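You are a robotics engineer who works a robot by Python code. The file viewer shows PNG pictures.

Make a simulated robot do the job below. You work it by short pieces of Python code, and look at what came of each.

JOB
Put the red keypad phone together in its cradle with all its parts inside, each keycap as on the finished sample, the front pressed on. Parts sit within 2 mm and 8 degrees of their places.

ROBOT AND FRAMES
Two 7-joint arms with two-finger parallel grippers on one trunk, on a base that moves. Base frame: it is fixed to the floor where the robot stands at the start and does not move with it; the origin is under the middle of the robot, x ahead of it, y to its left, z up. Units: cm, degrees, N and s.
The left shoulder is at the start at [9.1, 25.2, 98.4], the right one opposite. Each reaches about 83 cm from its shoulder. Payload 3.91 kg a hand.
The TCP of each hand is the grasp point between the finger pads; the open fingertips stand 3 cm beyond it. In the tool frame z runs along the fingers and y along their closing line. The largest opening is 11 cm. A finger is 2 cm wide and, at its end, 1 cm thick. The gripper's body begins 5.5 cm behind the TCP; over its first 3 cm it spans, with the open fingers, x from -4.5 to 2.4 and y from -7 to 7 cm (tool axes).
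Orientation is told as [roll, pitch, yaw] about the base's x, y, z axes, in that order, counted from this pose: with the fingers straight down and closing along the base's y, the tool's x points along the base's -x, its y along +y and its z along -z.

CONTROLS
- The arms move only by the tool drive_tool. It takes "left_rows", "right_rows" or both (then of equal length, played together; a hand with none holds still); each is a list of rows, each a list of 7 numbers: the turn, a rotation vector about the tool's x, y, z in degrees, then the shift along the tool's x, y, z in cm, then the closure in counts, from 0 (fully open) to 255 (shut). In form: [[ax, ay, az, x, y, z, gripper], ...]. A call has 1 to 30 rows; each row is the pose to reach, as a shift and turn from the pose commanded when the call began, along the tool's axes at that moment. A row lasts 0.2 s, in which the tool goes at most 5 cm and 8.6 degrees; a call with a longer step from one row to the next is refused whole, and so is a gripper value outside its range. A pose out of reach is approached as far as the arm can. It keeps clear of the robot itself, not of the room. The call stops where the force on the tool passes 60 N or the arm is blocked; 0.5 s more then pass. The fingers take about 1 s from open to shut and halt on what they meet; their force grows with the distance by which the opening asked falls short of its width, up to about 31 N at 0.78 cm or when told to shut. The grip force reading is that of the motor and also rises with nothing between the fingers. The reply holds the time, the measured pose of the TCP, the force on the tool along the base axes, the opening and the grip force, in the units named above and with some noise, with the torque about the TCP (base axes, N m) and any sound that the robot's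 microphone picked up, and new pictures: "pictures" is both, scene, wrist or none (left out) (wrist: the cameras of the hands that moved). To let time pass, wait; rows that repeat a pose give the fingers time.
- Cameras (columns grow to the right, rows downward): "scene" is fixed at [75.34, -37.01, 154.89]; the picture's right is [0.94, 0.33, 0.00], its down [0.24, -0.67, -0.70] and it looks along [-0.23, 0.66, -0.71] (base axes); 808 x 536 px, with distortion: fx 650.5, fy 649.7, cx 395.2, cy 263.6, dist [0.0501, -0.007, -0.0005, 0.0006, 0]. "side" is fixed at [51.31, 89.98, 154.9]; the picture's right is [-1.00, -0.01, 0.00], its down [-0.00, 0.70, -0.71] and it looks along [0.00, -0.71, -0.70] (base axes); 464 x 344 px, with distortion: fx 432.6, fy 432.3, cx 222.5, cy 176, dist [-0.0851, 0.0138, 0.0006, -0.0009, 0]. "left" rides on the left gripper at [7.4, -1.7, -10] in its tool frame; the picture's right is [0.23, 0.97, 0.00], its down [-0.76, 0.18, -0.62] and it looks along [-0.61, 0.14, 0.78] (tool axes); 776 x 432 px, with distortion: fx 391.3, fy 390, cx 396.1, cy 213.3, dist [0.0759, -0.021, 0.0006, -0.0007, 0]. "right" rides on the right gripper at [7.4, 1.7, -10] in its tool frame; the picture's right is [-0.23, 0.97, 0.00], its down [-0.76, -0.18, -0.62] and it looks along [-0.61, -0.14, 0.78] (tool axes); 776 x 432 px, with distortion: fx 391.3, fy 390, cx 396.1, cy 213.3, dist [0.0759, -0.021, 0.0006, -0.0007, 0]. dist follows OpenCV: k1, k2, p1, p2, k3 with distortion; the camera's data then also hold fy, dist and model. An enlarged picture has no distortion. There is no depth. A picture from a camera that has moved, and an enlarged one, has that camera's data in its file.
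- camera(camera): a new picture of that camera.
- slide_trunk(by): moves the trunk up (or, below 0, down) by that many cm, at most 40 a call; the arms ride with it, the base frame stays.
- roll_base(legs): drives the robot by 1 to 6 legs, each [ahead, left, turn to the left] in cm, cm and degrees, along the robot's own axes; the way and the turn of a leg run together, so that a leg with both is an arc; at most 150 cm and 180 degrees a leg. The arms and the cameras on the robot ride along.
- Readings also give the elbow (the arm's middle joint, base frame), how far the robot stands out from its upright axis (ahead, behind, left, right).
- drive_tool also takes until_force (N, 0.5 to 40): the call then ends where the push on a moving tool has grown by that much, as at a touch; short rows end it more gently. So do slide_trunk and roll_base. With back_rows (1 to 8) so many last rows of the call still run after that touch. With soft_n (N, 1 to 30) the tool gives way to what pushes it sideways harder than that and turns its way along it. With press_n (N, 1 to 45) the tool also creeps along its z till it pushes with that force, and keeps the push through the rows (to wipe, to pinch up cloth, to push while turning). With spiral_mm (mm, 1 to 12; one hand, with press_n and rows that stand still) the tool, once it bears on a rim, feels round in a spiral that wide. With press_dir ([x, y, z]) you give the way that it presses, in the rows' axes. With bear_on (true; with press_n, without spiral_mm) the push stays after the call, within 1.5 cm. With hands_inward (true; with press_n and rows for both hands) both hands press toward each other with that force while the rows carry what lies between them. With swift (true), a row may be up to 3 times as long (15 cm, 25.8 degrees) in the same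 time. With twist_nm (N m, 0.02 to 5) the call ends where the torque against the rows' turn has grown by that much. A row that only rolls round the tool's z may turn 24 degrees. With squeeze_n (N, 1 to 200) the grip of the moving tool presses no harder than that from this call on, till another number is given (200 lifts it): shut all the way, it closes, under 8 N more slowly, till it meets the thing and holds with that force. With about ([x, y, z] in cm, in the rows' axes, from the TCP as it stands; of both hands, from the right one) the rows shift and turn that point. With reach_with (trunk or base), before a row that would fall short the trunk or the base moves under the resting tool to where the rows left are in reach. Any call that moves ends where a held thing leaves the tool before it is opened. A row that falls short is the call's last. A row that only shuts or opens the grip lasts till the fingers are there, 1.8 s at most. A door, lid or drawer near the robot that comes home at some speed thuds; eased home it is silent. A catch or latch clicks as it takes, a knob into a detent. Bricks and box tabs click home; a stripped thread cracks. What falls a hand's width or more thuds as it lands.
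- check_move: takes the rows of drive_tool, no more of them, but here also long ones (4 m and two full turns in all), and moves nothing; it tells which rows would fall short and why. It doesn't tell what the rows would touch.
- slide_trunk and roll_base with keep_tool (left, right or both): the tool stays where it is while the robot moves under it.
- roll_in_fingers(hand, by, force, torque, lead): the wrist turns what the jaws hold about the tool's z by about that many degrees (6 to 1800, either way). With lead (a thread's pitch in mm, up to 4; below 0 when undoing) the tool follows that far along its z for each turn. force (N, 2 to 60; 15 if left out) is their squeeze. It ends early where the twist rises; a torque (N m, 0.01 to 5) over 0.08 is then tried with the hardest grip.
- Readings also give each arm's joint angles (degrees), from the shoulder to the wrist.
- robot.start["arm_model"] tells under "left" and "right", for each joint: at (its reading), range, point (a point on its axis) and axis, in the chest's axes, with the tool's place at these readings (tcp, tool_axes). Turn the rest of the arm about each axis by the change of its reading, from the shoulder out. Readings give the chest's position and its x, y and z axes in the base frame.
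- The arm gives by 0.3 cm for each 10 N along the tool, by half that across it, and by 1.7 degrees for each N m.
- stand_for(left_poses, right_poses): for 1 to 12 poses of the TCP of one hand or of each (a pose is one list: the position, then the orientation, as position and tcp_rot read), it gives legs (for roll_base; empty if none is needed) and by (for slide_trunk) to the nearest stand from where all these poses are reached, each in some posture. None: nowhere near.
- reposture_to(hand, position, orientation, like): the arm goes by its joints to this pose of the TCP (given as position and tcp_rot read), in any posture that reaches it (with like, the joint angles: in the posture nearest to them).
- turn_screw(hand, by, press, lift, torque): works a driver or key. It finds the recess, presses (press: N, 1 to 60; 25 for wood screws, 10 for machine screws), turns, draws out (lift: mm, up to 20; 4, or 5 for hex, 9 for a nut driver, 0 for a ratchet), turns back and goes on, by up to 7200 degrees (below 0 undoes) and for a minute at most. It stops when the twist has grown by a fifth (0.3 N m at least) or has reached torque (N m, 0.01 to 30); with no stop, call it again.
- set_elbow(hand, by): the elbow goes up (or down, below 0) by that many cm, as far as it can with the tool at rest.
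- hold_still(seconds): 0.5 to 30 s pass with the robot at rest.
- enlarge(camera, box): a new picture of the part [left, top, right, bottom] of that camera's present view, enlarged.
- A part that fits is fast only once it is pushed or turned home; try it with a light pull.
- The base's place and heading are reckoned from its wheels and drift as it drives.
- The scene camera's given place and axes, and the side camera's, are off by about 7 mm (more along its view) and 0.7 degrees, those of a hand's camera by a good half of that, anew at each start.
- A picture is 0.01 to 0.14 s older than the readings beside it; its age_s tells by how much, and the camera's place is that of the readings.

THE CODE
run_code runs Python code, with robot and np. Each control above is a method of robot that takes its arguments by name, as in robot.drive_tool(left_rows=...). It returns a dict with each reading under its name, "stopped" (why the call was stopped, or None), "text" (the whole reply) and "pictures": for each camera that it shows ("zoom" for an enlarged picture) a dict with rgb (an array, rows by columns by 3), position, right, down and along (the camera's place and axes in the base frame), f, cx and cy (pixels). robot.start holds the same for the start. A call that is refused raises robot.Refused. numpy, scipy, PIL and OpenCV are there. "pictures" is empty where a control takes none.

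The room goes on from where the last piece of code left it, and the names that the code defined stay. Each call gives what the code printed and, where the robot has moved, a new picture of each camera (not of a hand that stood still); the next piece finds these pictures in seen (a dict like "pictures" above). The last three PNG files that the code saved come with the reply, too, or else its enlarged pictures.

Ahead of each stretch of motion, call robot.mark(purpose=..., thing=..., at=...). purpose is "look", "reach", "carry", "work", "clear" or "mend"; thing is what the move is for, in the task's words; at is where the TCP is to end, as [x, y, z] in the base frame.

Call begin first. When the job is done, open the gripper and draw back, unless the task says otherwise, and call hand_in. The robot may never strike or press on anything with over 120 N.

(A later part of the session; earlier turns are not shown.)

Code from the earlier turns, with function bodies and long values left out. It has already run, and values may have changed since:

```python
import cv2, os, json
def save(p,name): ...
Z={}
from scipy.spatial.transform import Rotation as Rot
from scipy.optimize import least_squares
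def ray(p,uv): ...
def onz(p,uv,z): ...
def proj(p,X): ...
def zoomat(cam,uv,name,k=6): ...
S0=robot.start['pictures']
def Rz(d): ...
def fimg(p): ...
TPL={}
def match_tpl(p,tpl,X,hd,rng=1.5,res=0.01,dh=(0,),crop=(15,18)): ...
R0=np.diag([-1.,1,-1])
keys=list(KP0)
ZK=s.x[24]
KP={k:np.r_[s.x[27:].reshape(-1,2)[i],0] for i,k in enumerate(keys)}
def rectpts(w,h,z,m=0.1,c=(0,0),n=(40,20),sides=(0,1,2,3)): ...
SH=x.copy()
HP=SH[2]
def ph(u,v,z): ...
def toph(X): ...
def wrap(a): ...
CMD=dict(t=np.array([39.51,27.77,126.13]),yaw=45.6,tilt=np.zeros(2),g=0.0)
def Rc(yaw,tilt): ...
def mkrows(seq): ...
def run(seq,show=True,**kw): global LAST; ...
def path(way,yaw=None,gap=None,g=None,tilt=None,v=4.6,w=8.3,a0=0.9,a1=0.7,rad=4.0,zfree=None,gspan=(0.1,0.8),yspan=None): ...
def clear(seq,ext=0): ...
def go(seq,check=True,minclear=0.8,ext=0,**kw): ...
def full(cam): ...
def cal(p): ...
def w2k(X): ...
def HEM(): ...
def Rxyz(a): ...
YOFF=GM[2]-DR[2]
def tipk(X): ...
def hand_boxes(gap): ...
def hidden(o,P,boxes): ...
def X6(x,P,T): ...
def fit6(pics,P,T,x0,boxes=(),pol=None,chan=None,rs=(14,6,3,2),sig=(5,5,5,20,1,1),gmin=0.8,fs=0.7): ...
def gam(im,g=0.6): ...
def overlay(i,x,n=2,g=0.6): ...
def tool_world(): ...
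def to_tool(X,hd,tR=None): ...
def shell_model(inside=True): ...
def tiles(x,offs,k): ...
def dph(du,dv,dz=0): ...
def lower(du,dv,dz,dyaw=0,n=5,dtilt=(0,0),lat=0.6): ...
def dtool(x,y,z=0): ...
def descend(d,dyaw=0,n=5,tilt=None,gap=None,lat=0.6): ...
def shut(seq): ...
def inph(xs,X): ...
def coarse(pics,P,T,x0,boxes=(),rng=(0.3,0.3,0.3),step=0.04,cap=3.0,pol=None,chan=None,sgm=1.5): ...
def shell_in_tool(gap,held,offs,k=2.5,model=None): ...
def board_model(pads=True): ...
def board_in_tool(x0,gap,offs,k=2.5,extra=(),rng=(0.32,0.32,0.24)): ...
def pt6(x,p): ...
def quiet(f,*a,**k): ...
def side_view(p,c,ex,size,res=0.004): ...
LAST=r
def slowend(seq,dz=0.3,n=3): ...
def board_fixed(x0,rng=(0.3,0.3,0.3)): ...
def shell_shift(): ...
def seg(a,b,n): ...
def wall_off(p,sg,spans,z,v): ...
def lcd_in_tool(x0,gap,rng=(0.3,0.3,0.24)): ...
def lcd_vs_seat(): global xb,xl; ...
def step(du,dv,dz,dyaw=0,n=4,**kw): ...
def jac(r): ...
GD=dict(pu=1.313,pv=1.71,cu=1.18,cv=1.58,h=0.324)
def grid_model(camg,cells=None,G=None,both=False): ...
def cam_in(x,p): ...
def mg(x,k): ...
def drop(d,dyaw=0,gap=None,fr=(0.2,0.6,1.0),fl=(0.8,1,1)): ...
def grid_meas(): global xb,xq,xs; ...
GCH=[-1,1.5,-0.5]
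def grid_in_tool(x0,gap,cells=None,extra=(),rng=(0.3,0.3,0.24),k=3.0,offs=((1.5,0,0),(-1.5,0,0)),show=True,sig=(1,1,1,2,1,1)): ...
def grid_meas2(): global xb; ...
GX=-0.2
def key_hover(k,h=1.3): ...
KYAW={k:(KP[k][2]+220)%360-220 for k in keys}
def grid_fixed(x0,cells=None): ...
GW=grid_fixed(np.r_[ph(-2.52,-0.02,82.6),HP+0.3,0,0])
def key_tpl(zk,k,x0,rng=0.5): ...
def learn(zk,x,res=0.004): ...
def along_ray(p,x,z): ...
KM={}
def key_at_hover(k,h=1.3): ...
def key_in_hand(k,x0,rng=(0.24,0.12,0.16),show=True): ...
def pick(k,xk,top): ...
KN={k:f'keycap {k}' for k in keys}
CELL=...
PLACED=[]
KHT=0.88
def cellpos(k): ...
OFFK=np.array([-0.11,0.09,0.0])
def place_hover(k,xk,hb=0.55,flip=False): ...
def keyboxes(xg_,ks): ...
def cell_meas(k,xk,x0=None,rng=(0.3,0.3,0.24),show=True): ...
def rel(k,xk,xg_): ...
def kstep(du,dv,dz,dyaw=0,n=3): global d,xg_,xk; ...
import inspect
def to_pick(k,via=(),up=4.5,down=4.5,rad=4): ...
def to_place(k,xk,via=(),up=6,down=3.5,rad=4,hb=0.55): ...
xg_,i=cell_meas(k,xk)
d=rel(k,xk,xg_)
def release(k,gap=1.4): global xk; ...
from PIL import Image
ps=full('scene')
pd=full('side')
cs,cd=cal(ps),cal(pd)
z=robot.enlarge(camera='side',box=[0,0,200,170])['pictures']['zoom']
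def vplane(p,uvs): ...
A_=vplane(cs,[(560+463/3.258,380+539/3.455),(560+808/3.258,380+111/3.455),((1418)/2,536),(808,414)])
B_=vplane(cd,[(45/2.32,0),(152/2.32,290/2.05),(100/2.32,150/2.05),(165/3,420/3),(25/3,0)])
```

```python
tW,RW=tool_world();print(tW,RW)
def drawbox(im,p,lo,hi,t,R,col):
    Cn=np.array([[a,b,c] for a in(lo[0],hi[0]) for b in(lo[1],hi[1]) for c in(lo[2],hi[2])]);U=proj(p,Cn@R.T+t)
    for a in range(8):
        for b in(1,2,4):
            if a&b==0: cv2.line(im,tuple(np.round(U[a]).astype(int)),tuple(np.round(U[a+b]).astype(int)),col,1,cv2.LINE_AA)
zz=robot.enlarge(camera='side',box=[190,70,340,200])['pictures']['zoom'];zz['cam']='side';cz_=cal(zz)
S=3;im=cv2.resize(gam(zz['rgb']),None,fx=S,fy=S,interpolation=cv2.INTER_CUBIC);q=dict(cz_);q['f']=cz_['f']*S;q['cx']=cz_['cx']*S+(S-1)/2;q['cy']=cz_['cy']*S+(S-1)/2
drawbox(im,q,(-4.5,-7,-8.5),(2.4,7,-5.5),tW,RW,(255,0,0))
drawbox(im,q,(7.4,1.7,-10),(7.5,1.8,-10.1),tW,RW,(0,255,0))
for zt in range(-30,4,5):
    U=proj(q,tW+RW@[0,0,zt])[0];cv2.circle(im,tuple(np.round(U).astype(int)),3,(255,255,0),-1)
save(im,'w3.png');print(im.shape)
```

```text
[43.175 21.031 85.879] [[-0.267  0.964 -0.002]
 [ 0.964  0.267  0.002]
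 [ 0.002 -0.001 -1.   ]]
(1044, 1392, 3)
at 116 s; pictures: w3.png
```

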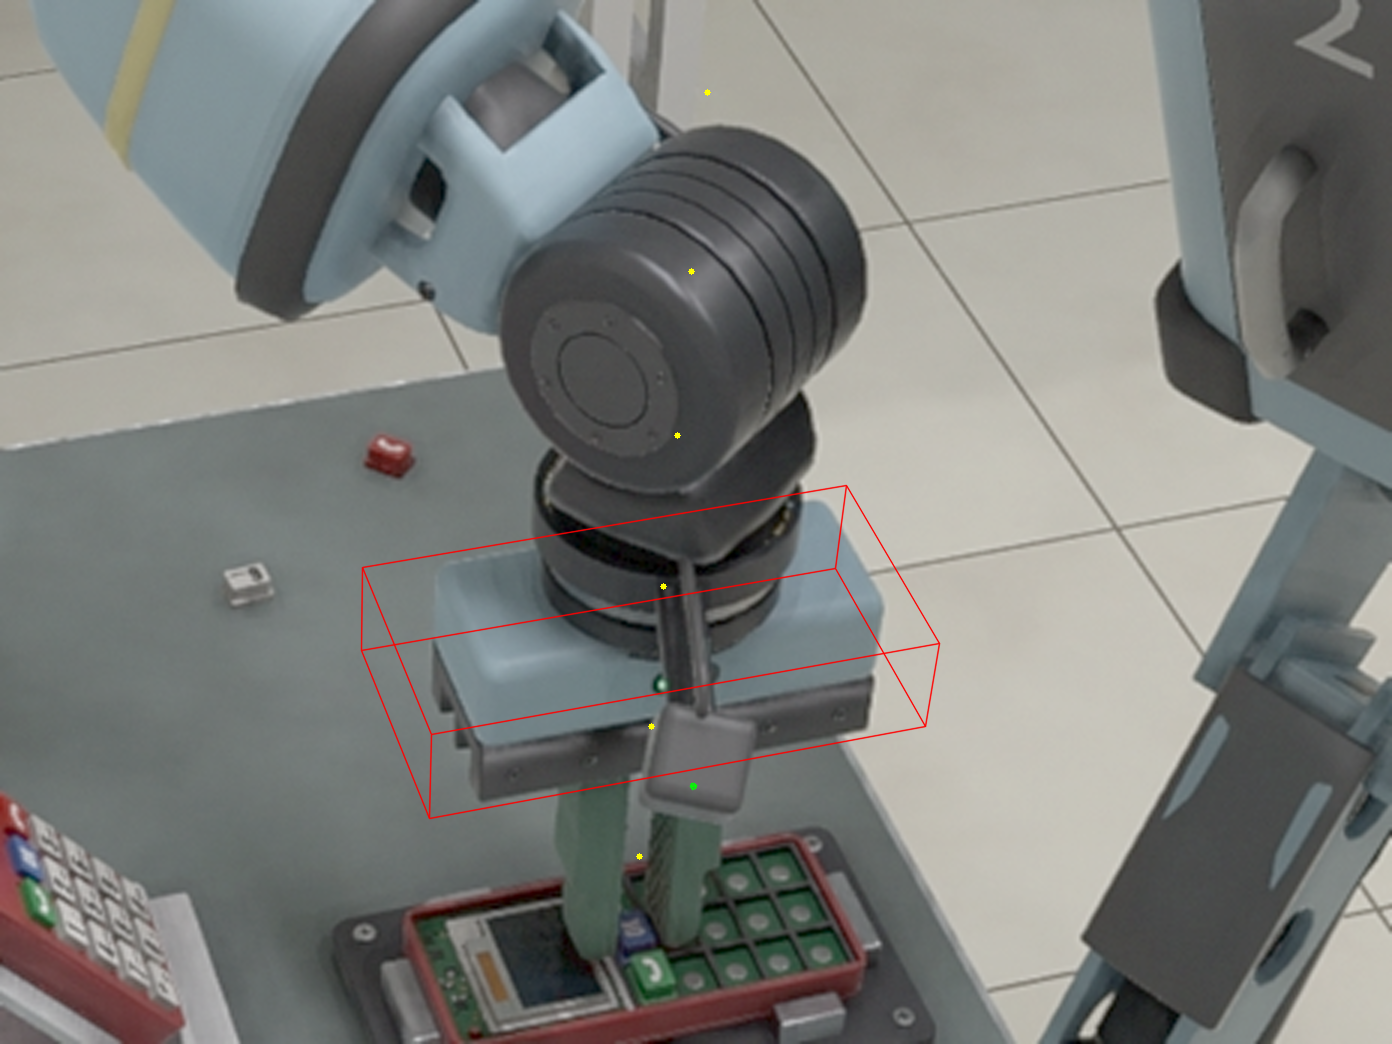

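```python
TL=0.0;TILT0=np.array([0.02,-0.05]);FL={j:0. for j in keys};FL['5']=FL['4']=-180.;KYAW['5']=KP['5'][2]-180;KYAW['4']=KP['4'][2]+180
def UP(): return R0@Rot.from_euler('y',TL,degrees=True).as_matrix()
def tzoom(X,k,name='tmp'):
    q=dict(S0['right']);tc,Rc_=HEM();U=UP();q['position']=U@(tc-[0,0,3]);q['right'],q['down'],q['along']=(U@Rc_).T
    z=zoomat('right',proj(q,X)[0],name,k);z['cam']='right';return z
def tcam(p):
    q=dict(p);fimg(p);q['_f']=p['_f'];tc,Rc_=HEM();U=UP();q['position']=U@(tc-[0,0,3]);q['right'],q['down'],q['along']=(U@Rc_).T;return q
def to_tool(X,hd,tR=None):
    t,R=tR or tool_world();M=UP()@R.T
    e=Rot.from_matrix(M@Rz(hd)).as_euler('xyz',degrees=True)
    return np.r_[M@(np.asarray(X,float)-t-R@[0,0,3]),e[2],e[0],e[1]]
def hidden(o,P,boxes):
    h=np.zeros(len(P),bool)
    for B_ in boxes:
        lo,hi=B_[:2];oo,D=(o,P-o) if len(B_)==2 else (B_[2]@o,(P-o)@B_[2].T)
        with np.errstate(divide='ignore',invalid='ignore'):
            t1=(np.array(lo)-oo)/D;t2=(np.array(hi)-oo)/D
        a=np.minimum(t1,t2).max(1);b=np.maximum(t1,t2).min(1);h|=(a<b)&(a<0.999)&(b>0)
    return h
hand_boxes0=hand_boxes
def hand_boxes(gap): return [(lo,hi,R0@UP().T) for lo,hi in hand_boxes0(gap)]
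def tipk(X,yaw=0): return w2k(X)+Rz(yaw)@UP()@[0,0,-3]
def key_hover(k,h=1.3):
    y=KYAW[k]
    return tipk(np.r_[KP[k][:2],ZK+h]-Rz(y)@[GX,0,0],y)+dph(-0.05,0.05),y+YOFF
def place_hover(k,xk,hb=0.55):
    y=GW[3]-90-(FL[k]+wrap(xk[3]-FL[k]))
    X=GW[:3]+Rz(GW[3])@cellpos(k)+[0,0,hb+KHT]-Rz(y)@xk[:3]
    return tipk(X,y)+dph(*OFFK),y+YOFF-0.05
def pick(k,xk,top):
    yw=wrap(xk[3]-FL[k]);d=xk[:3]-Rz(yw)@[GX,0,0]
    seq=drop(dtool(d[0],d[1],d[2]-top),yw,1.6,fr=(0.15,0.5,0.85,1.0),fl=(0.7,1,1,1))
    robot.mark(purpose='reach',thing=KN[k],at=[float(a) for a in seq[-1][0]])
    r=run(shut(seq),squeeze_n=10)
    return key_in_hand(k,np.array([GX,0,top,FL[k],0,0]))
def wallgap(seq):
    m=-99
    for t,y,tl,g in seq:
        gp=max(5.8,11*(1-g/255)/2+1.6);R=Rc(y,tl)
        for lo,hi in [((-4.5,-gp,-12),(2.9,gp,-5.5)),((-4,-4,-30),(4,4,-12)),((2,-0.3,-14),(9.8,3.7,-8))]:
            Cn=np.array([[a,b,c] for a in(lo[0],hi[0]) for b in(lo[1],hi[1]) for c in(lo[2],hi[2])])@R.T+t
            m=max(m,((Cn-[SH[0],SH[1],0])@Rz(HP)[:,0]).max())
    return round(46.1-m,2)
go0=go
def go(seq,**kw):
    w_=wallgap(seq);assert w_>1.2,('too near the wall',w_)
    return go0(seq,**kw)
def to_pick(k,via=(),up=4.5,down=4.5,rad=4,yspan=(2,3)):
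    hov,y=key_hover(k)
    return path([CMD['t']+[0,0,up],*via,hov+[0,0,down],hov],yaw=y,gap=2.0,tilt=TILT0+[0,TL],rad=rad,a1=0.6,gspan=(0.25,0.7),yspan=yspan)
print(toph(w2k(ph(40,-18,81))))
for kk,TL in [('5',0),('4',0),('4',-10),('4',-12),('*',0),('8',0),('1',0)]:
    seq=to_pick(kk,(ph(13,-13,90),),rad=8);print(kk,TL,len(seq),clear(seq),wallgap(seq),wallgap(seq[-1:]),robot.check_move(right_rows=mkrows(seq[:30]))['text'])
TL=0.
```

```text
[ 39.938 -18.283  80.939]
5 0 17 3.44 2.17 2.17 every row is in reach
4 0 17 2.68 0.28 0.28 every row is in reach
4 -10 17 2.74 1.77 1.77 every row is in reach
4 -12 17 2.68 2.08 2.08 every row is in reach
* 0 17 3.12 2.19 2.19 every row is in reach
8 0 20 2.82 7.9 7.9 every row is in reach
1 0 19 4.07 9.82 9.82 every row is in reach
at 116 s; pictures: scene, side
```

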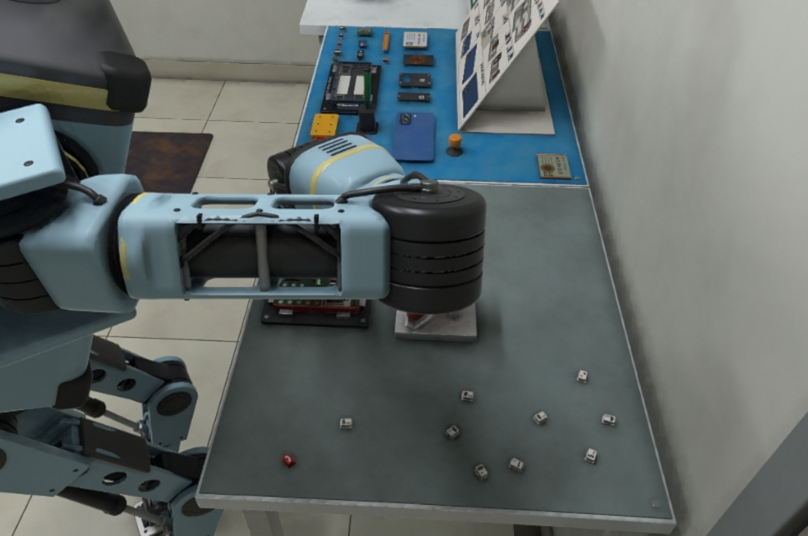

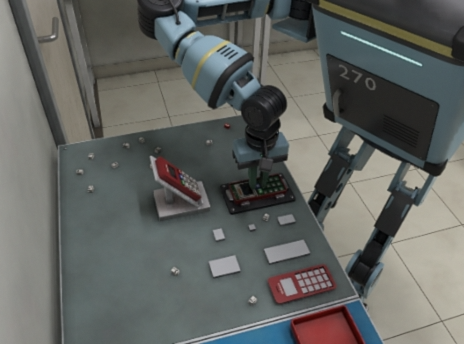

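```python
sq=path([CMD['t']+[0,0,4],CMD['t']+dph(-2.6,0,0.5)],yaw=106);tx=robot.check_move(right_rows=mkrows(sq))['text'];print(len(sq),tx);assert 'every row' in tx
k='5';seq=to_pick(k,(ph(13,-13,90),),rad=8)
robot.mark(purpose='reach',thing=KN[k],at=[float(a) for a in seq[-1][0]-[0,0,1.5]])
r=go(seq)
xk=key_at_hover(k)
save(gam(Z['r_key']['rgb']),'k1.png')
```

```text
22 every row is in reach
t119.9 pos[84.88, 8.54, 85.1] rot[0.0, 0.0, -97.6] F[-0.1, -0.5, 0.3] gap1.97 gf0.0 q[118, 58, -118, 70, -79, 67, -28] trunk9.0  err [ 0.091 -0.095 -0.222] {"right joints allow a turn about the tool's z of": [200.0, -140.0]}
5 tpl 0.936 [  -0.188    0.056   -1.269 -179.729] edges [  -0.188    0.056   -1.269 -179.729] z size/cmd/read -1.057 -1.3 -1.208 inl 0.92
at 120 s; pictures: scene, right, side, k1.png
```

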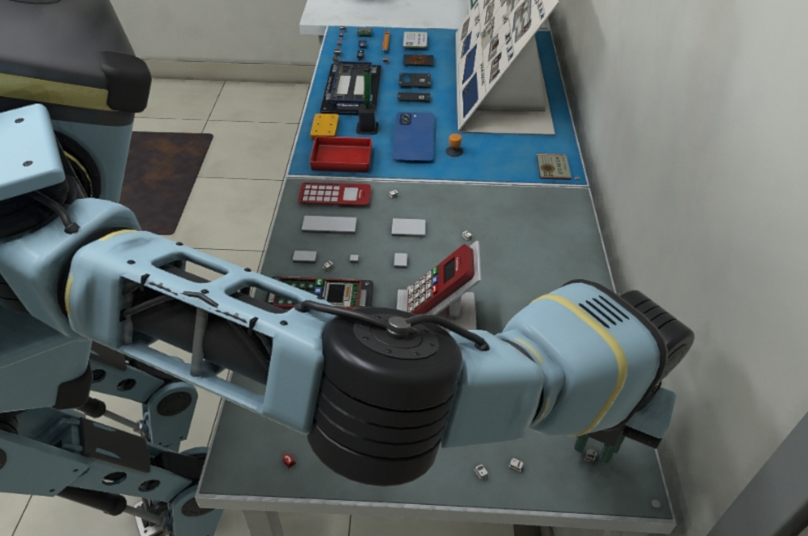

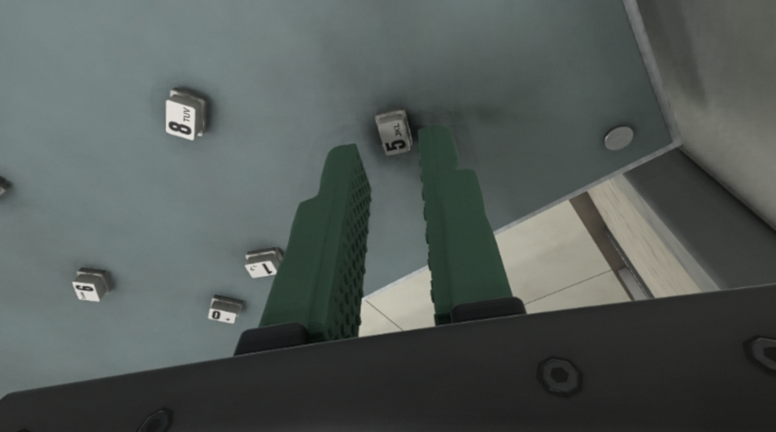

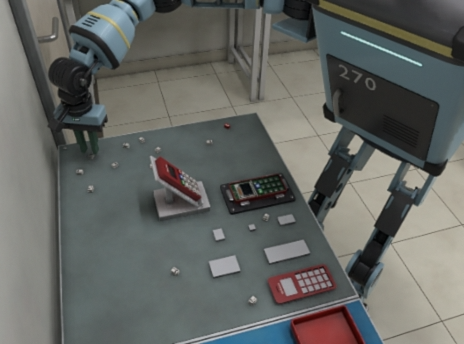

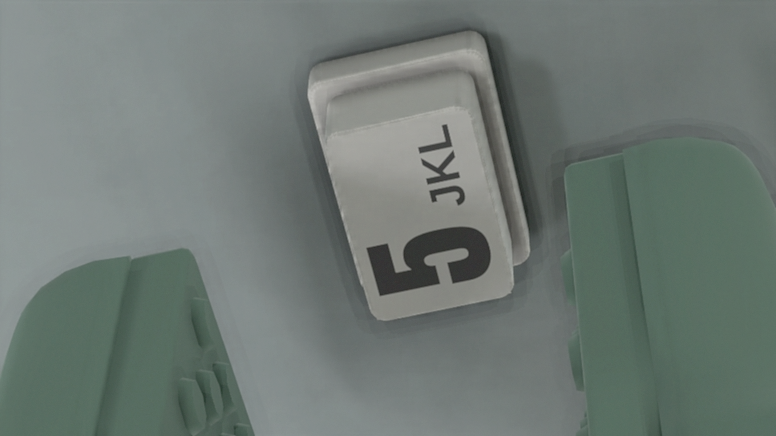

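```python
zk=tcam(Z['r_key']);x,i=fit6([zk],*rectpts(1.298,0.902,0,0.15,n=(30,20)),xk,hand_boxes(1.97),rs=(4,3,2),sig=(1,1,1,3,0.01,0.01));print(x,i['inl'],i['med'])
save(overlay(i,x,1),'k1.png')
# template scale search
def tpl_z(zk,k,x0,zs):
    out=[]
    for z_ in zs:
        xx=along_ray(zk,x0,z_);s_,Y,h=match_tpl(zk,TPL[k],xx[:3],xx[3],rng=0.08,dh=np.arange(-1,1.1,1),crop=(20,20));out.append(s_)
    return np.array(out)
zs=np.arange(-1.8,-0.55,0.1);print(np.c_[zs,tpl_z(zk,k,xk,zs)])
# other keys in view
tR=tool_world();ob=[]
for j in ['5','8','1','9','0']:
    x0=to_tool(np.r_[KP[j][:2],ZK],KP[j][2],tR);zj=tcam(tzoom(x0[:3],6));s_,x1=key_tpl(zj,j,x0);print(j,round(float(s_),2),x0[:3],x1[:3]-x0[:3])
    if s_>0.85: ob.append((j,x0,x1))
o=np.asarray(zk['position'])
def res(p): return np.concatenate([(o+(x1[:3]-o)*(x1[2]+p[3]-o[2])/(x1[2]-o[2])-Rz(p[2])@x0[:3]-[p[0],p[1],0])[:2] for j,x0,x1 in ob])
sol=least_squares(res,np.zeros(4));print(sol.x,sol.fun.round(3))
GW_=grid_fixed(GW,cells=[CELL[j] for j in keys if j not in PLACED]);print(toph(GW[:3]),GW[3]-HP)
```

```text
[  -0.321    0.08    -1.047 -179.501   -0.001    0.   ] 0.8962264150943396 0.3949533505356203
[[-1.8    0.896]
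 [-1.7    0.911]
 [-1.6    0.922]
 [-1.5    0.932]
 [-1.4    0.938]
 [-1.3    0.941]
 [-1.2    0.941]
 [-1.1    0.937]
 [-1.     0.93 ]
 [-0.9    0.92 ]
 [-0.8    0.908]
 [-0.7    0.893]
 [-0.6    0.876]]
5 0.94 [-0.272 -0.101 -1.208] [0.053 0.165 0.   ]
8 0.99 [-2.566 -7.199 -1.21 ] [0.043 0.168 0.   ]
1 0.98 [ 5.04  -7.852 -1.199] [0.048 0.16  0.   ]
9 0.99 [  4.488 -16.425  -1.198] [0.037 0.161 0.   ]
0 0.99 [  7.82  -11.25   -1.195] [0.039 0.16  0.   ]
[ 0.052  0.165 -0.053 -0.   ] [ 0.001 -0.001 -0.003  0.     0.004 -0.001  0.001 -0.    -0.003  0.002]
grid fixed [-2.53  -0.    82.638] -0.08927002828485442 375 520 0.22
[-2.52  -0.041 82.631] 0.38705235917718994
at 120 s; pictures: k1.png
```

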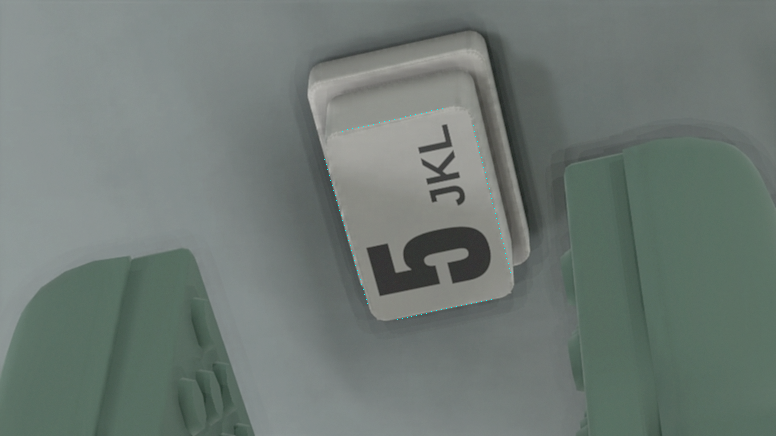

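```python
GW=GW_
TAKEN=set(PLACED)
def key_at_hover(k,h=1.3):
    tR=tool_world();x0=to_tool(np.r_[KP[k][:2],ZK],KP[k][2],tR);zk=tcam(tzoom(x0[:3],6,'r_key'));o=np.asarray(zk['position'])
    s_,x1=key_tpl(zk,k,x0);ob=[(k,x0,x1)];assert s_>0.85,s_
    pf=tcam(full('right'));bx=hand_boxes(LAST['right_finger_gap'])
    for j in keys:
        if j==k or j in PLACED: continue
        xj=to_tool(np.r_[KP[j][:2],ZK],KP[j][2],tR);Cn=X6(xj,np.array([[a,b,0] for a in(-.7,.7) for b in(-.5,.5)]),np.zeros((4,3)))[0]
        if ((Cn-o)@pf['along']).min()<3 or np.linalg.norm(xj[:2])>22: continue
        U=proj(pf,Cn)
        if U.min()<3 or U[:,0].max()>772 or U[:,1].max()>428 or hidden(o,Cn,bx).any(): continue
        sj,x2=key_tpl(tcam(tzoom(xj[:3],6)),j,xj)
        if sj>0.9: ob.append((j,xj,x2))
    zs=[(-h,0.12),(x0[2],0.1)]
    if len(ob)>1:
        res=lambda p:np.concatenate([(o+(b[:3]-o)*(b[2]+p[3]-o[2])/(b[2]-o[2])-Rz(p[2])@a[:3]-[p[0],p[1],0])[:2] for j,a,b in ob])
        sol=least_squares(res,np.zeros(4));zs.append((x0[2]+sol.x[3],0.03 if len(ob)>2 else 0.05));print('map',[j for j,a,b in ob],sol.x,np.abs(sol.fun).max().round(3))
    zz=np.arange(-0.6,0.61,0.15)+x0[2];c_=np.polyfit(zz,tpl_z(zk,k,x1,zz),2);zs.append((-c_[1]/2/c_[0],0.08))
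    z=np.average([a for a,b in zs],weights=[b**-2 for a,b in zs]);xx=along_ray(zk,x1,z)
    s_,Y,hd_=match_tpl(zk,TPL[k],xx[:3],xx[3],rng=0.08,dh=np.arange(-2,2.1,1),crop=(20,20));xx=np.r_[Y,hd_,0,0]
    print(k,'tpl',round(float(s_),3),xx[:4],'z cmd/read/(map)/scale',[round(float(a),2) for a,b in zs])
    KM[k]=learn(zk,xx);return xx
xk=key_at_hover(k)
xk,i=pick(k,xk,0.2)
assert i['inl']>0.8 and 0.7<LAST['right_finger_gap']<1.0
def to_place(k,xk,via=(),up=6,down=3.5,rad=4,hb=0.55,yspan=(3,3)):
    hov,y=place_hover(k,xk,hb)
    return path([CMD['t']+[0,0,up],*via,hov+[0,0,down],hov],yaw=y,rad=rad,a1=0.4,yspan=yspan)
OFFK=(-0.13,0.04,0)
for via in [(ph(13,-13,90),),(ph(11,-14,90),)]:
    seq=to_place(k,xk,via,rad=8,yspan=(10,3));print(len(seq),clear(seq),wallgap(seq),seq[-1][:2],robot.check_move(right_rows=mkrows(seq[:30]))['text'])
save(gam(Z['r_key2']['rgb']),'k2.png')
```

```text
map ['5', '0', '8', '9'] [ 0.051  0.165 -0.052 -0.001] 0.002
5 tpl 0.941 [  -0.214    0.062   -1.219 -179.808] z cmd/read/(map)/scale [-1.3, -1.21, -1.21, -1.26]
t121.7 pos[84.87, 8.51, 83.83] rot[0.0, 0.0, -97.7] F[0.3, 0.1, 0.6] gap0.86 gf9.8 q[116, 58, -118, 69, -79, 65, -28] trunk9.0  err [ 0.018 -0.13  -0.073] {'left_mean force': [0.36, 0.07, -0.34], 'right_mean force': [-0.14, -0.09, 0.24], "right joints allow a turn about the tool's z of": [200.0, -140.0]}
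in hand [  -0.199   -0.009    0.257 -179.5      0.941   -0.079] 285 0.07 1.0
33 3.55 2.13 (array([40.508, 20.586, 86.776]), 105.20643713108736) every row is in reach
33 4.4 2.13 (array([40.508, 20.586, 86.776]), 105.20643713108736) every row is in reach
at 122 s; pictures: scene, right, side, k2.png
```

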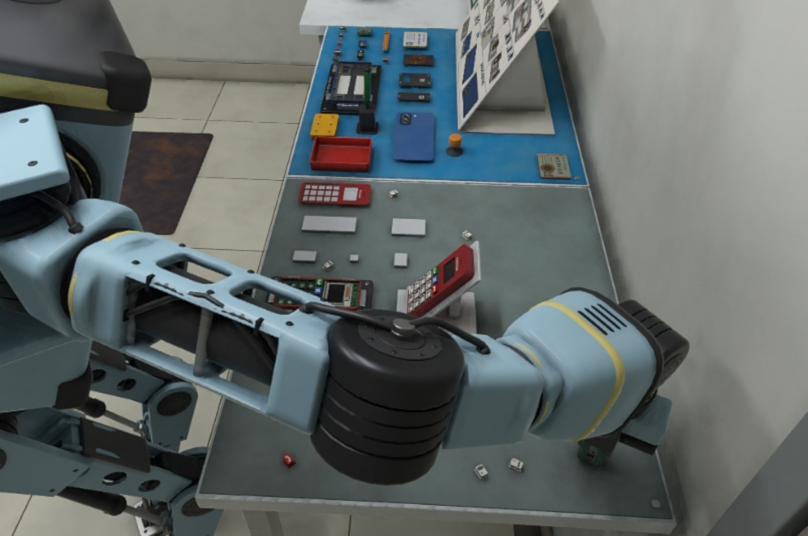

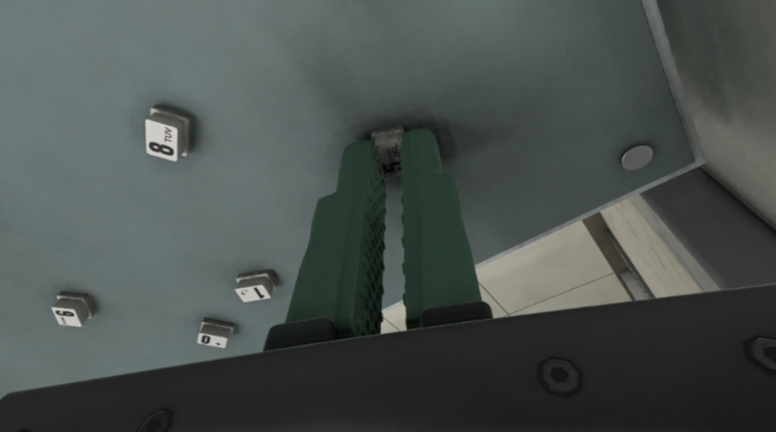

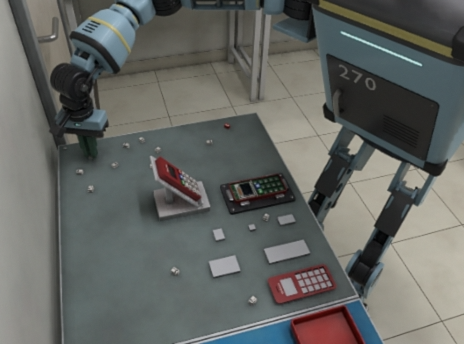

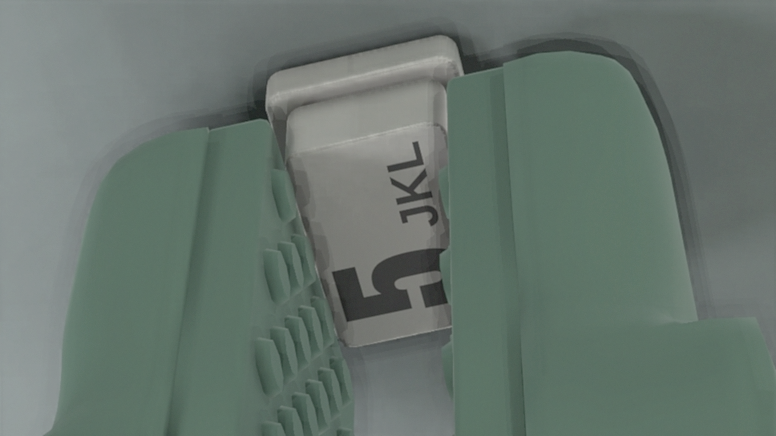

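```python
def to_place(k,xk,via=(),up=6,down=3.5,rad=4,hb=0.55,yspan=(3,3),a1=0.4,w=8.5):
    hov,y=place_hover(k,xk,hb)
    return path([CMD['t']+[0,0,up],*via,hov+[0,0,down],hov],yaw=y,rad=rad,a1=a1,yspan=yspan,w=w)
seq=to_place(k,xk,(ph(12,-13,90),),rad=8,yspan=(3,2),a1=0.5);print(len(seq),clear(seq),wallgap(seq))
def carry(seq):
    global xk,xg_,d
    robot.mark(purpose='carry',thing=KN[k],at=[float(a) for a in seq[-1][0]-[0,0,0.85]])
    r=go(seq)
    xk,i=key_in_hand(k,xk,rng=(.06,.06,.06));xg_,i=cell_meas(k,xk);d=rel(k,xk,xg_);print('REL',d)
    save(gam(Z['r_key2']['rgb']),'k2.png');return i
assert len(seq)<=30
i=carry(seq)
```

```text
29 3.41 2.13
t127.8 pos[40.66, 20.79, 86.65] rot[-0.1, -0.1, 104.9] F[-0.1, 0.2, -0.8] gap0.86 gf9.3 q[120, 28, -117, 132, -104, 68, -134] trunk9.0  err [ 0.152  0.204 -0.126] {"right joints allow a turn about the tool's z of": [320.0, -40.0]}
in hand [  -0.196   -0.011    0.251 -179.508    0.974   -0.055] 282 0.05 1.0
grid [ -0.349   0.169  -1.123 -89.103   0.089  -0.041] 255 267 0.27 0.9
REL [ 0.195  0.151  0.493 -0.405]
at 128 s; pictures: scene, right, side, k2.png
```

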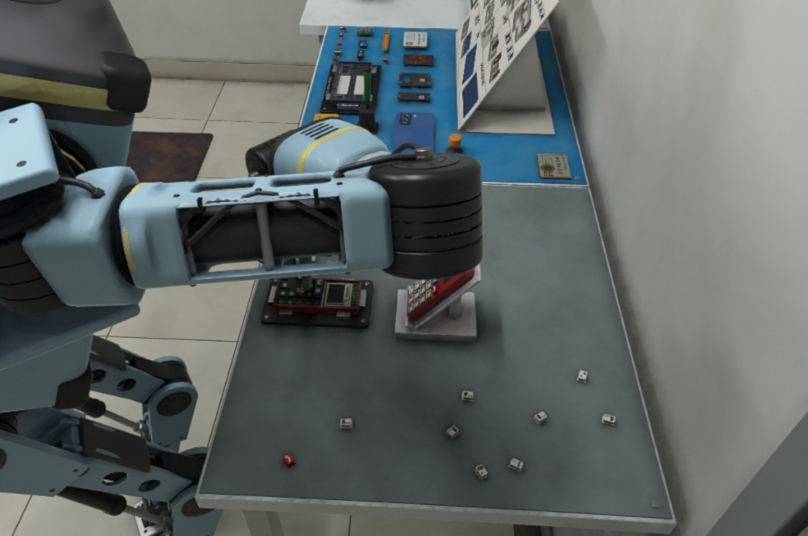

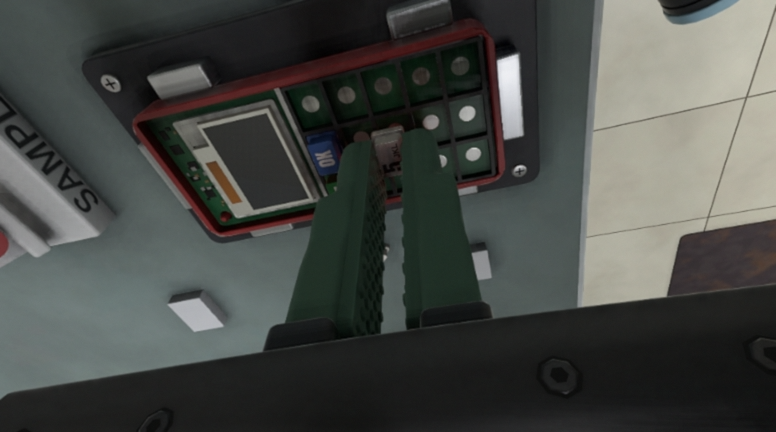

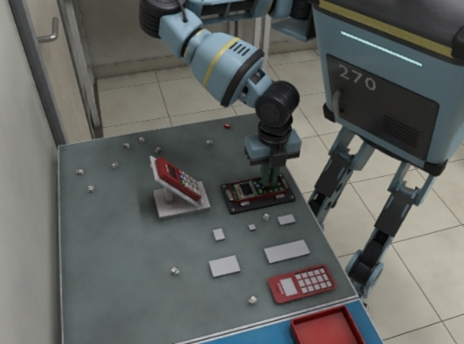

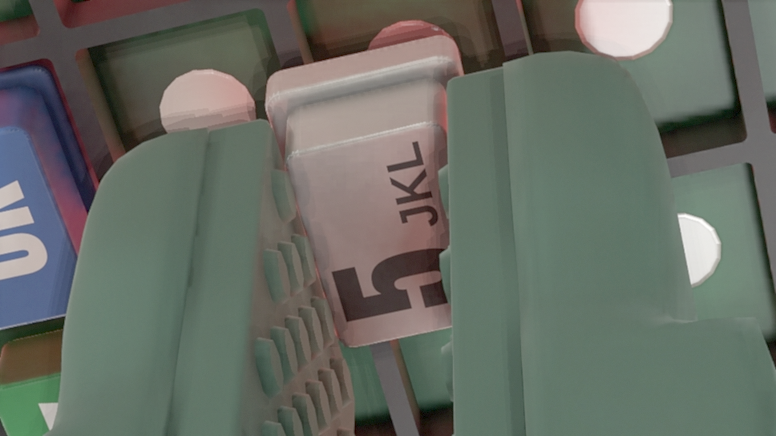

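```python
save(overlay(i,xg_,1),'k5.png');print(to_tool(GW[:3],GW[3]),GD,GCH)
```

```text
[ -0.321  -0.055  -1.118 -89.108  -0.059   0.068] {'pu': 1.313, 'pv': 1.71, 'cu': np.float64(1.1637735825192879), 'cv': np.float64(1.5681733079030453), 'h': 0.34} [-1, 1.5, -0.5]
at 128 s; pictures: k5.png
```

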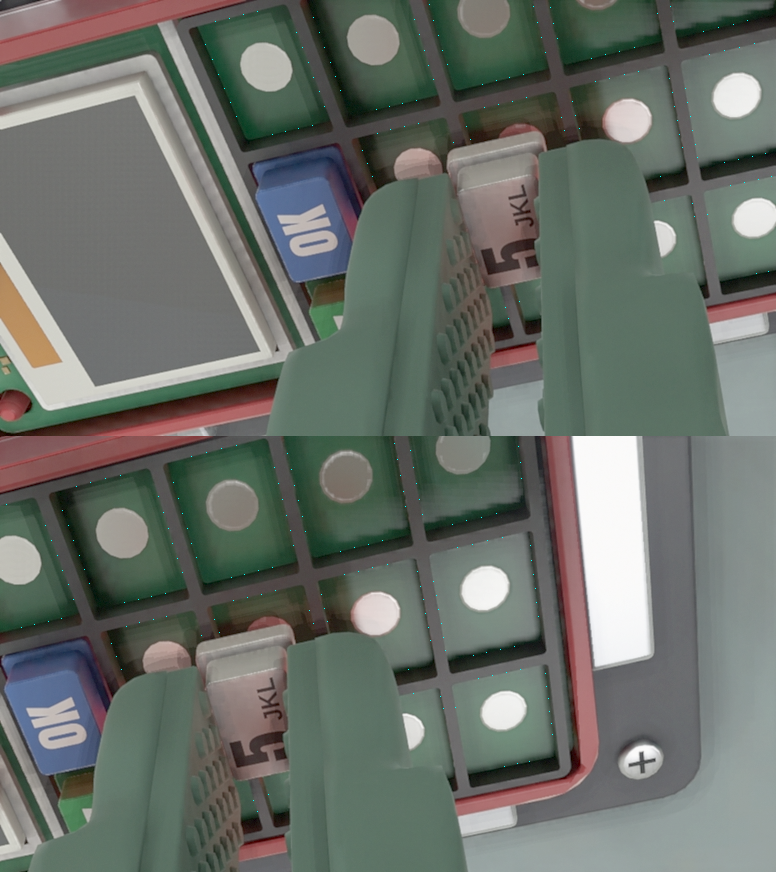

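```python
kstep(-0.165,-0.115,-0.37,0.2)
```

```text
cmd [-0.165 -0.115 -0.37   0.2  ] REL [-0.011  0.021  0.138  0.177] F [ 0.329 -0.303  0.6  ] key [  -0.196   -0.011    0.25  -179.51     0.948   -0.03 ] 1.0 grid 237 0.9 [ 0.075 -0.01 ]
at 129 s; pictures: scene, right, side, k3.png
```

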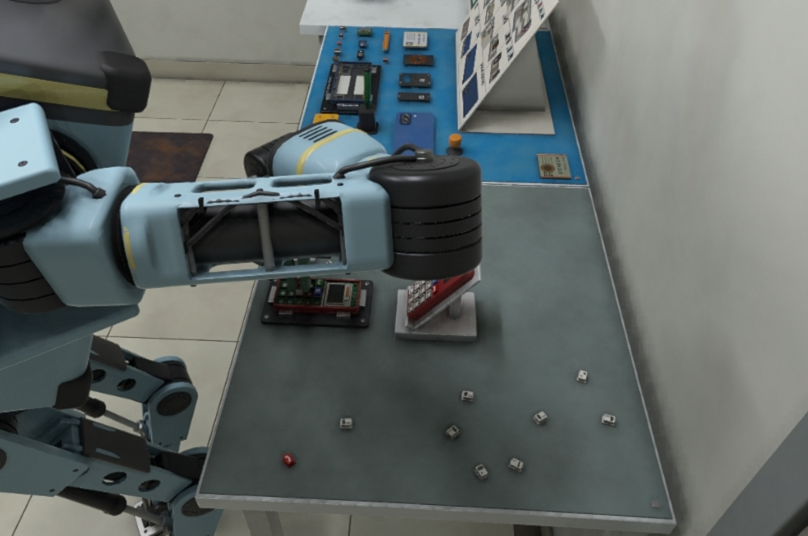

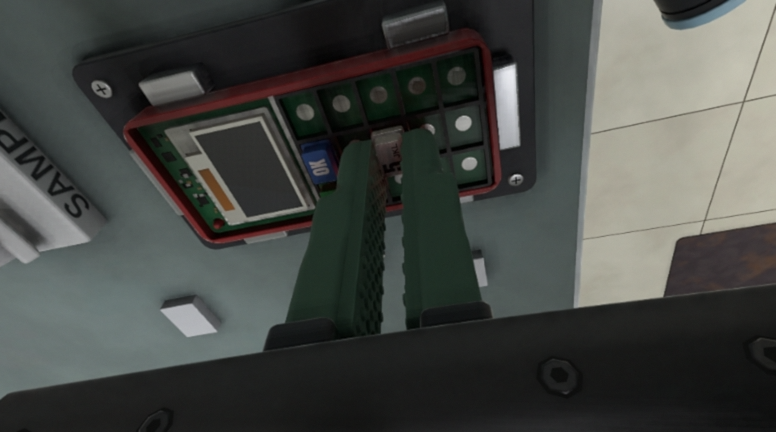

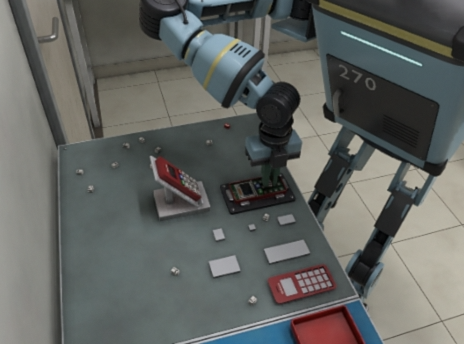

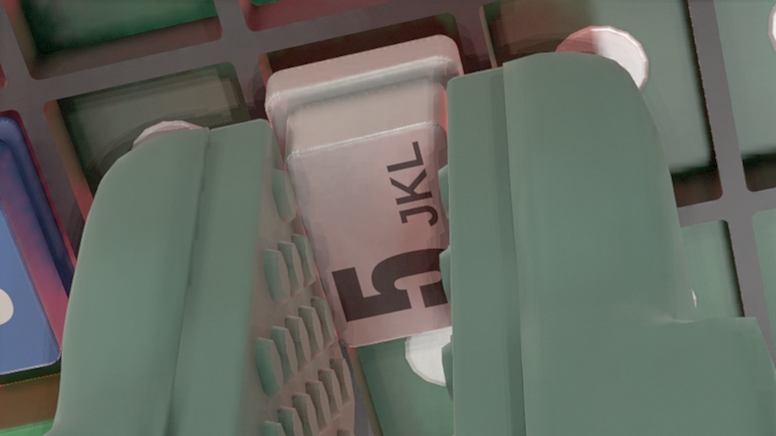

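```python
kstep(0.0,-0.01,-0.38,0)
```

```text
cmd [ 0.   -0.01 -0.38  0.  ] REL [-0.006 -0.012 -0.284 -0.072] F [ 0.521 -0.358  0.7  ] key [  -0.197   -0.01     0.253 -179.508    0.936   -0.048] 1.0 grid 214 0.91 [ 0.121 -0.134]
at 130 s; pictures: scene, right, side, k3.png
```

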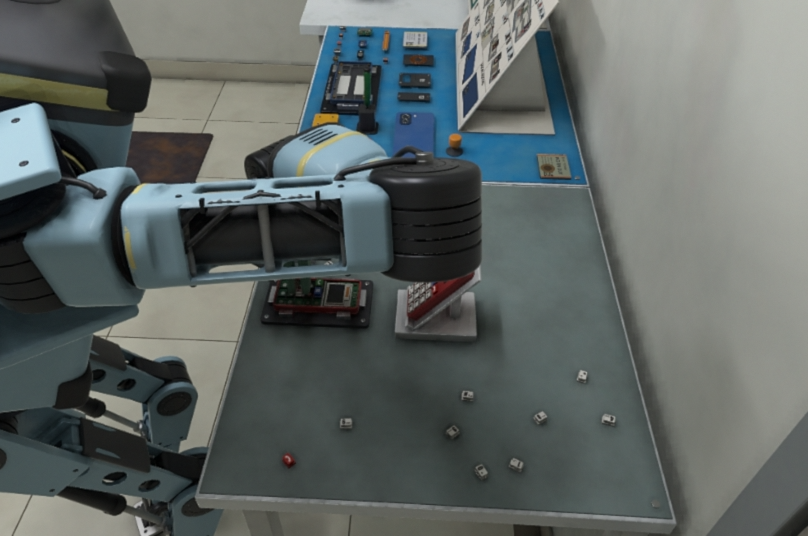

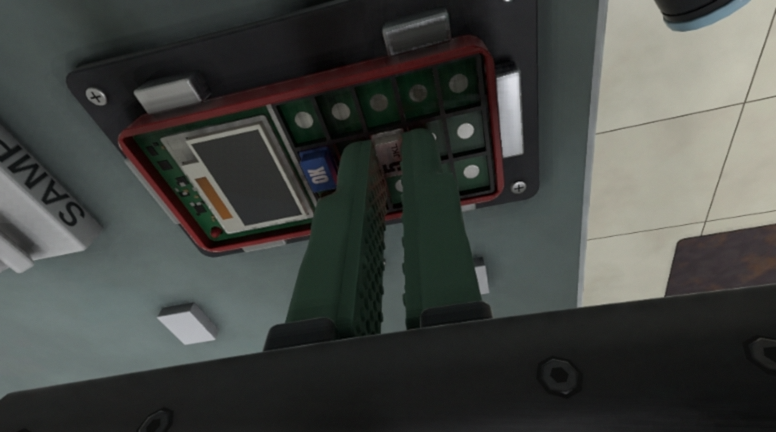

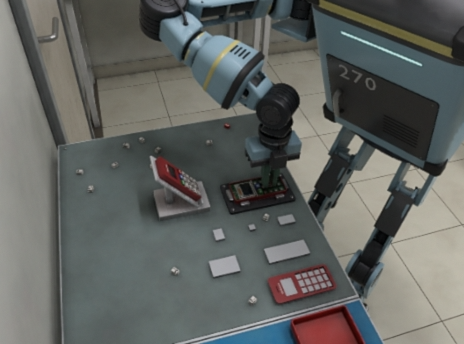

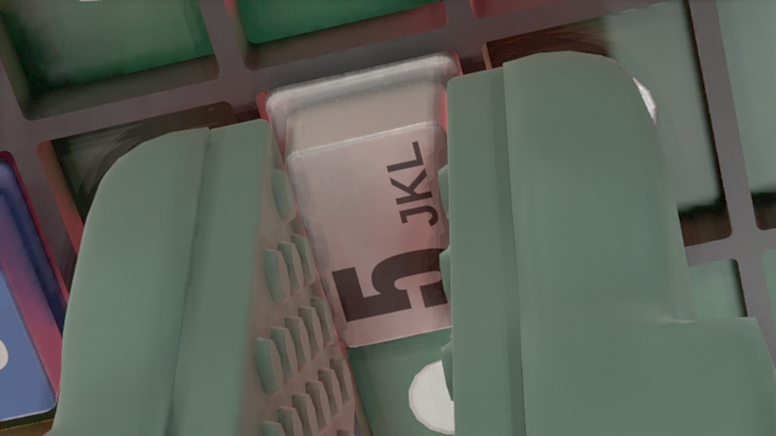

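```python
release(k)
k='4';TL=-10.
seq=to_pick(k,(ph(12,-13,90),),rad=8,yspan=(2.5,8));print(len(seq),clear(seq),wallgap(seq))
robot.mark(purpose='reach',thing=KN[k],at=[float(a) for a in seq[-1][0]-[0,0,1.5]])
r=go(seq)
xk=key_at_hover(k)
save(gam(Z['r_key']['rgb']),'k1.png')
```

```text
t130.1 pos[40.56, 20.55, 85.96] rot[-0.1, -0.1, 105.6] F[-0.1, -0.1, 0.4] gap1.35 gf0.0 q[119, 28, -118, 132, -105, 68, -134] trunk9.0  err [ 0.176  0.129 -0.066] {'left_mean force': [0.4, -0.15, 0.43], 'right_mean force': [-0.1, -0.15, 0.1], "right joints allow a turn about the tool's z of": [320.0, -40.0]}
in hand [  -0.176   -0.024    0.179 -178.897   -0.125   -0.174] 356 0.04 1.0
seat [-0.007  0.007 -0.358  0.538]
20 3.3 1.77
t135.1 pos[86.09, 14.76, 85.11] rot[0.3, -10.0, 0.8] F[-0.5, -0.6, 0.6] gap2.23 gf0.2 q[115, 51, -117, 68, -89, 62, -116] trunk9.0  err [ 0.038  0.109 -0.166] {"right joints allow a turn about the tool's z of": [290.0, -50.0]}
4 tpl 0.988 [  -0.087   -0.063   -1.178 -179.685] z cmd/read/(map)/scale [-1.3, -1.08, -1.19]
at 135 s; pictures: scene, right, side, k4.png, k1.png
```

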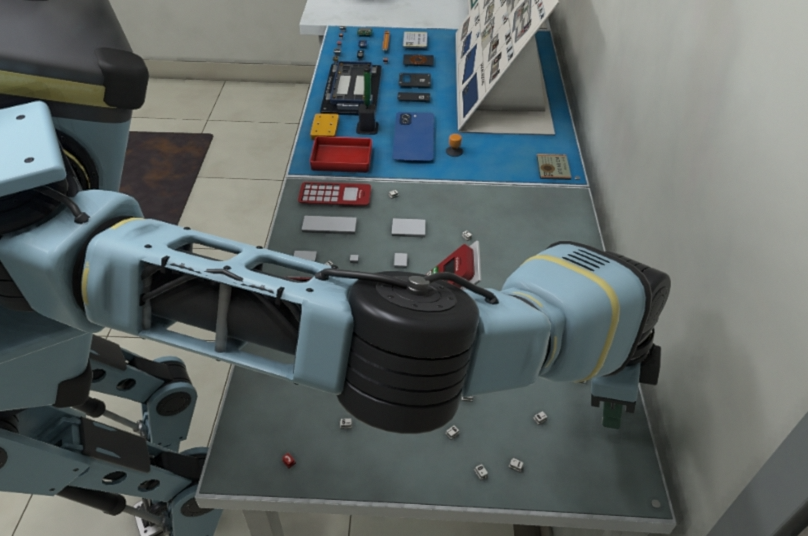

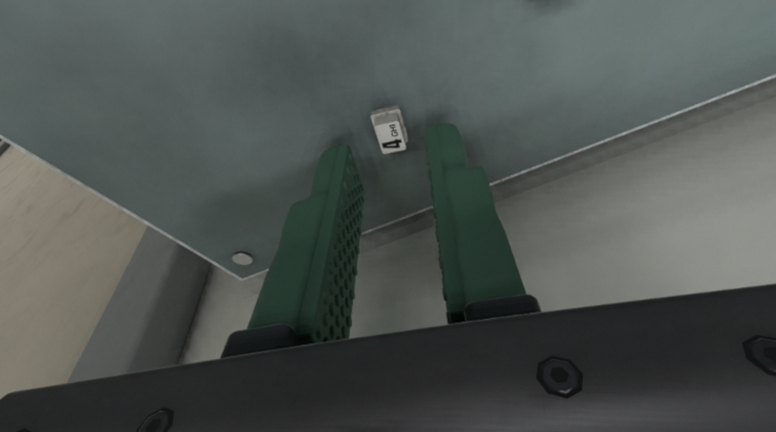

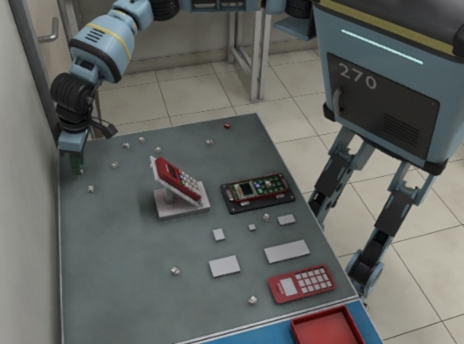

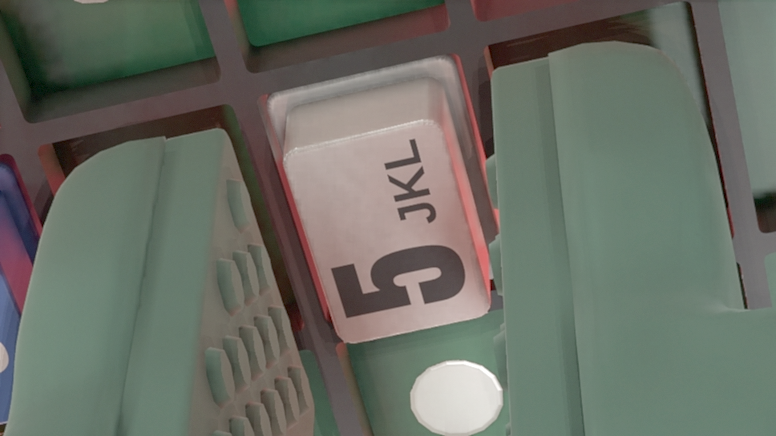

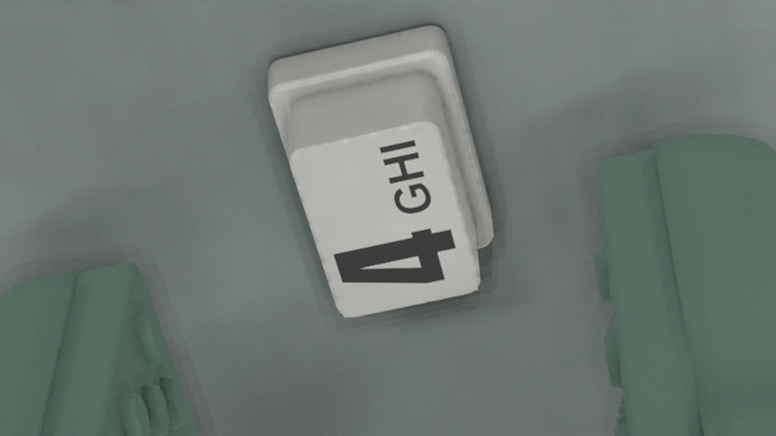

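```python
xk,i=pick(k,xk,0.16)
save(gam(Z['r_key2']['rgb']),'k2.png')
assert i['inl']>0.8 and 0.7<LAST['right_finger_gap']<1.0
OFFK=(-0.17,-0.02,0)
seq=to_place(k,xk,(ph(12,-13,90),),rad=8,yspan=(8,3));print(len(seq),clear(seq),wallgap(seq),seq[-1][:3],robot.check_move(right_rows=mkrows(seq[:30]))['text'])
```

```text
t137.3 pos[86.27, 14.68, 83.73] rot[0.3, -10.1, 1.3] F[0.6, 0.2, 1.0] gap0.84 gf11.1 q[114, 50, -117, 67, -88, 60, -117] trunk9.0  err [ 0.103  0.089 -0.208] {'left_mean force': [-0.05, 0.06, -0.11], 'right_mean force': [-0.01, -0.21, -0.02], "right joints allow a turn about the tool's z of": [290.0, -50.0]}
in hand [  -0.222   -0.02     0.18  -179.529   -0.375    0.413] 281 0.07 1.0
22 3.58 1.71 (array([40.144, 21.68 , 86.809]), 105.23530789352012, array([  0.02, -10.05])) every row is in reach
at 137 s; pictures: scene, right, side, k2.png
```

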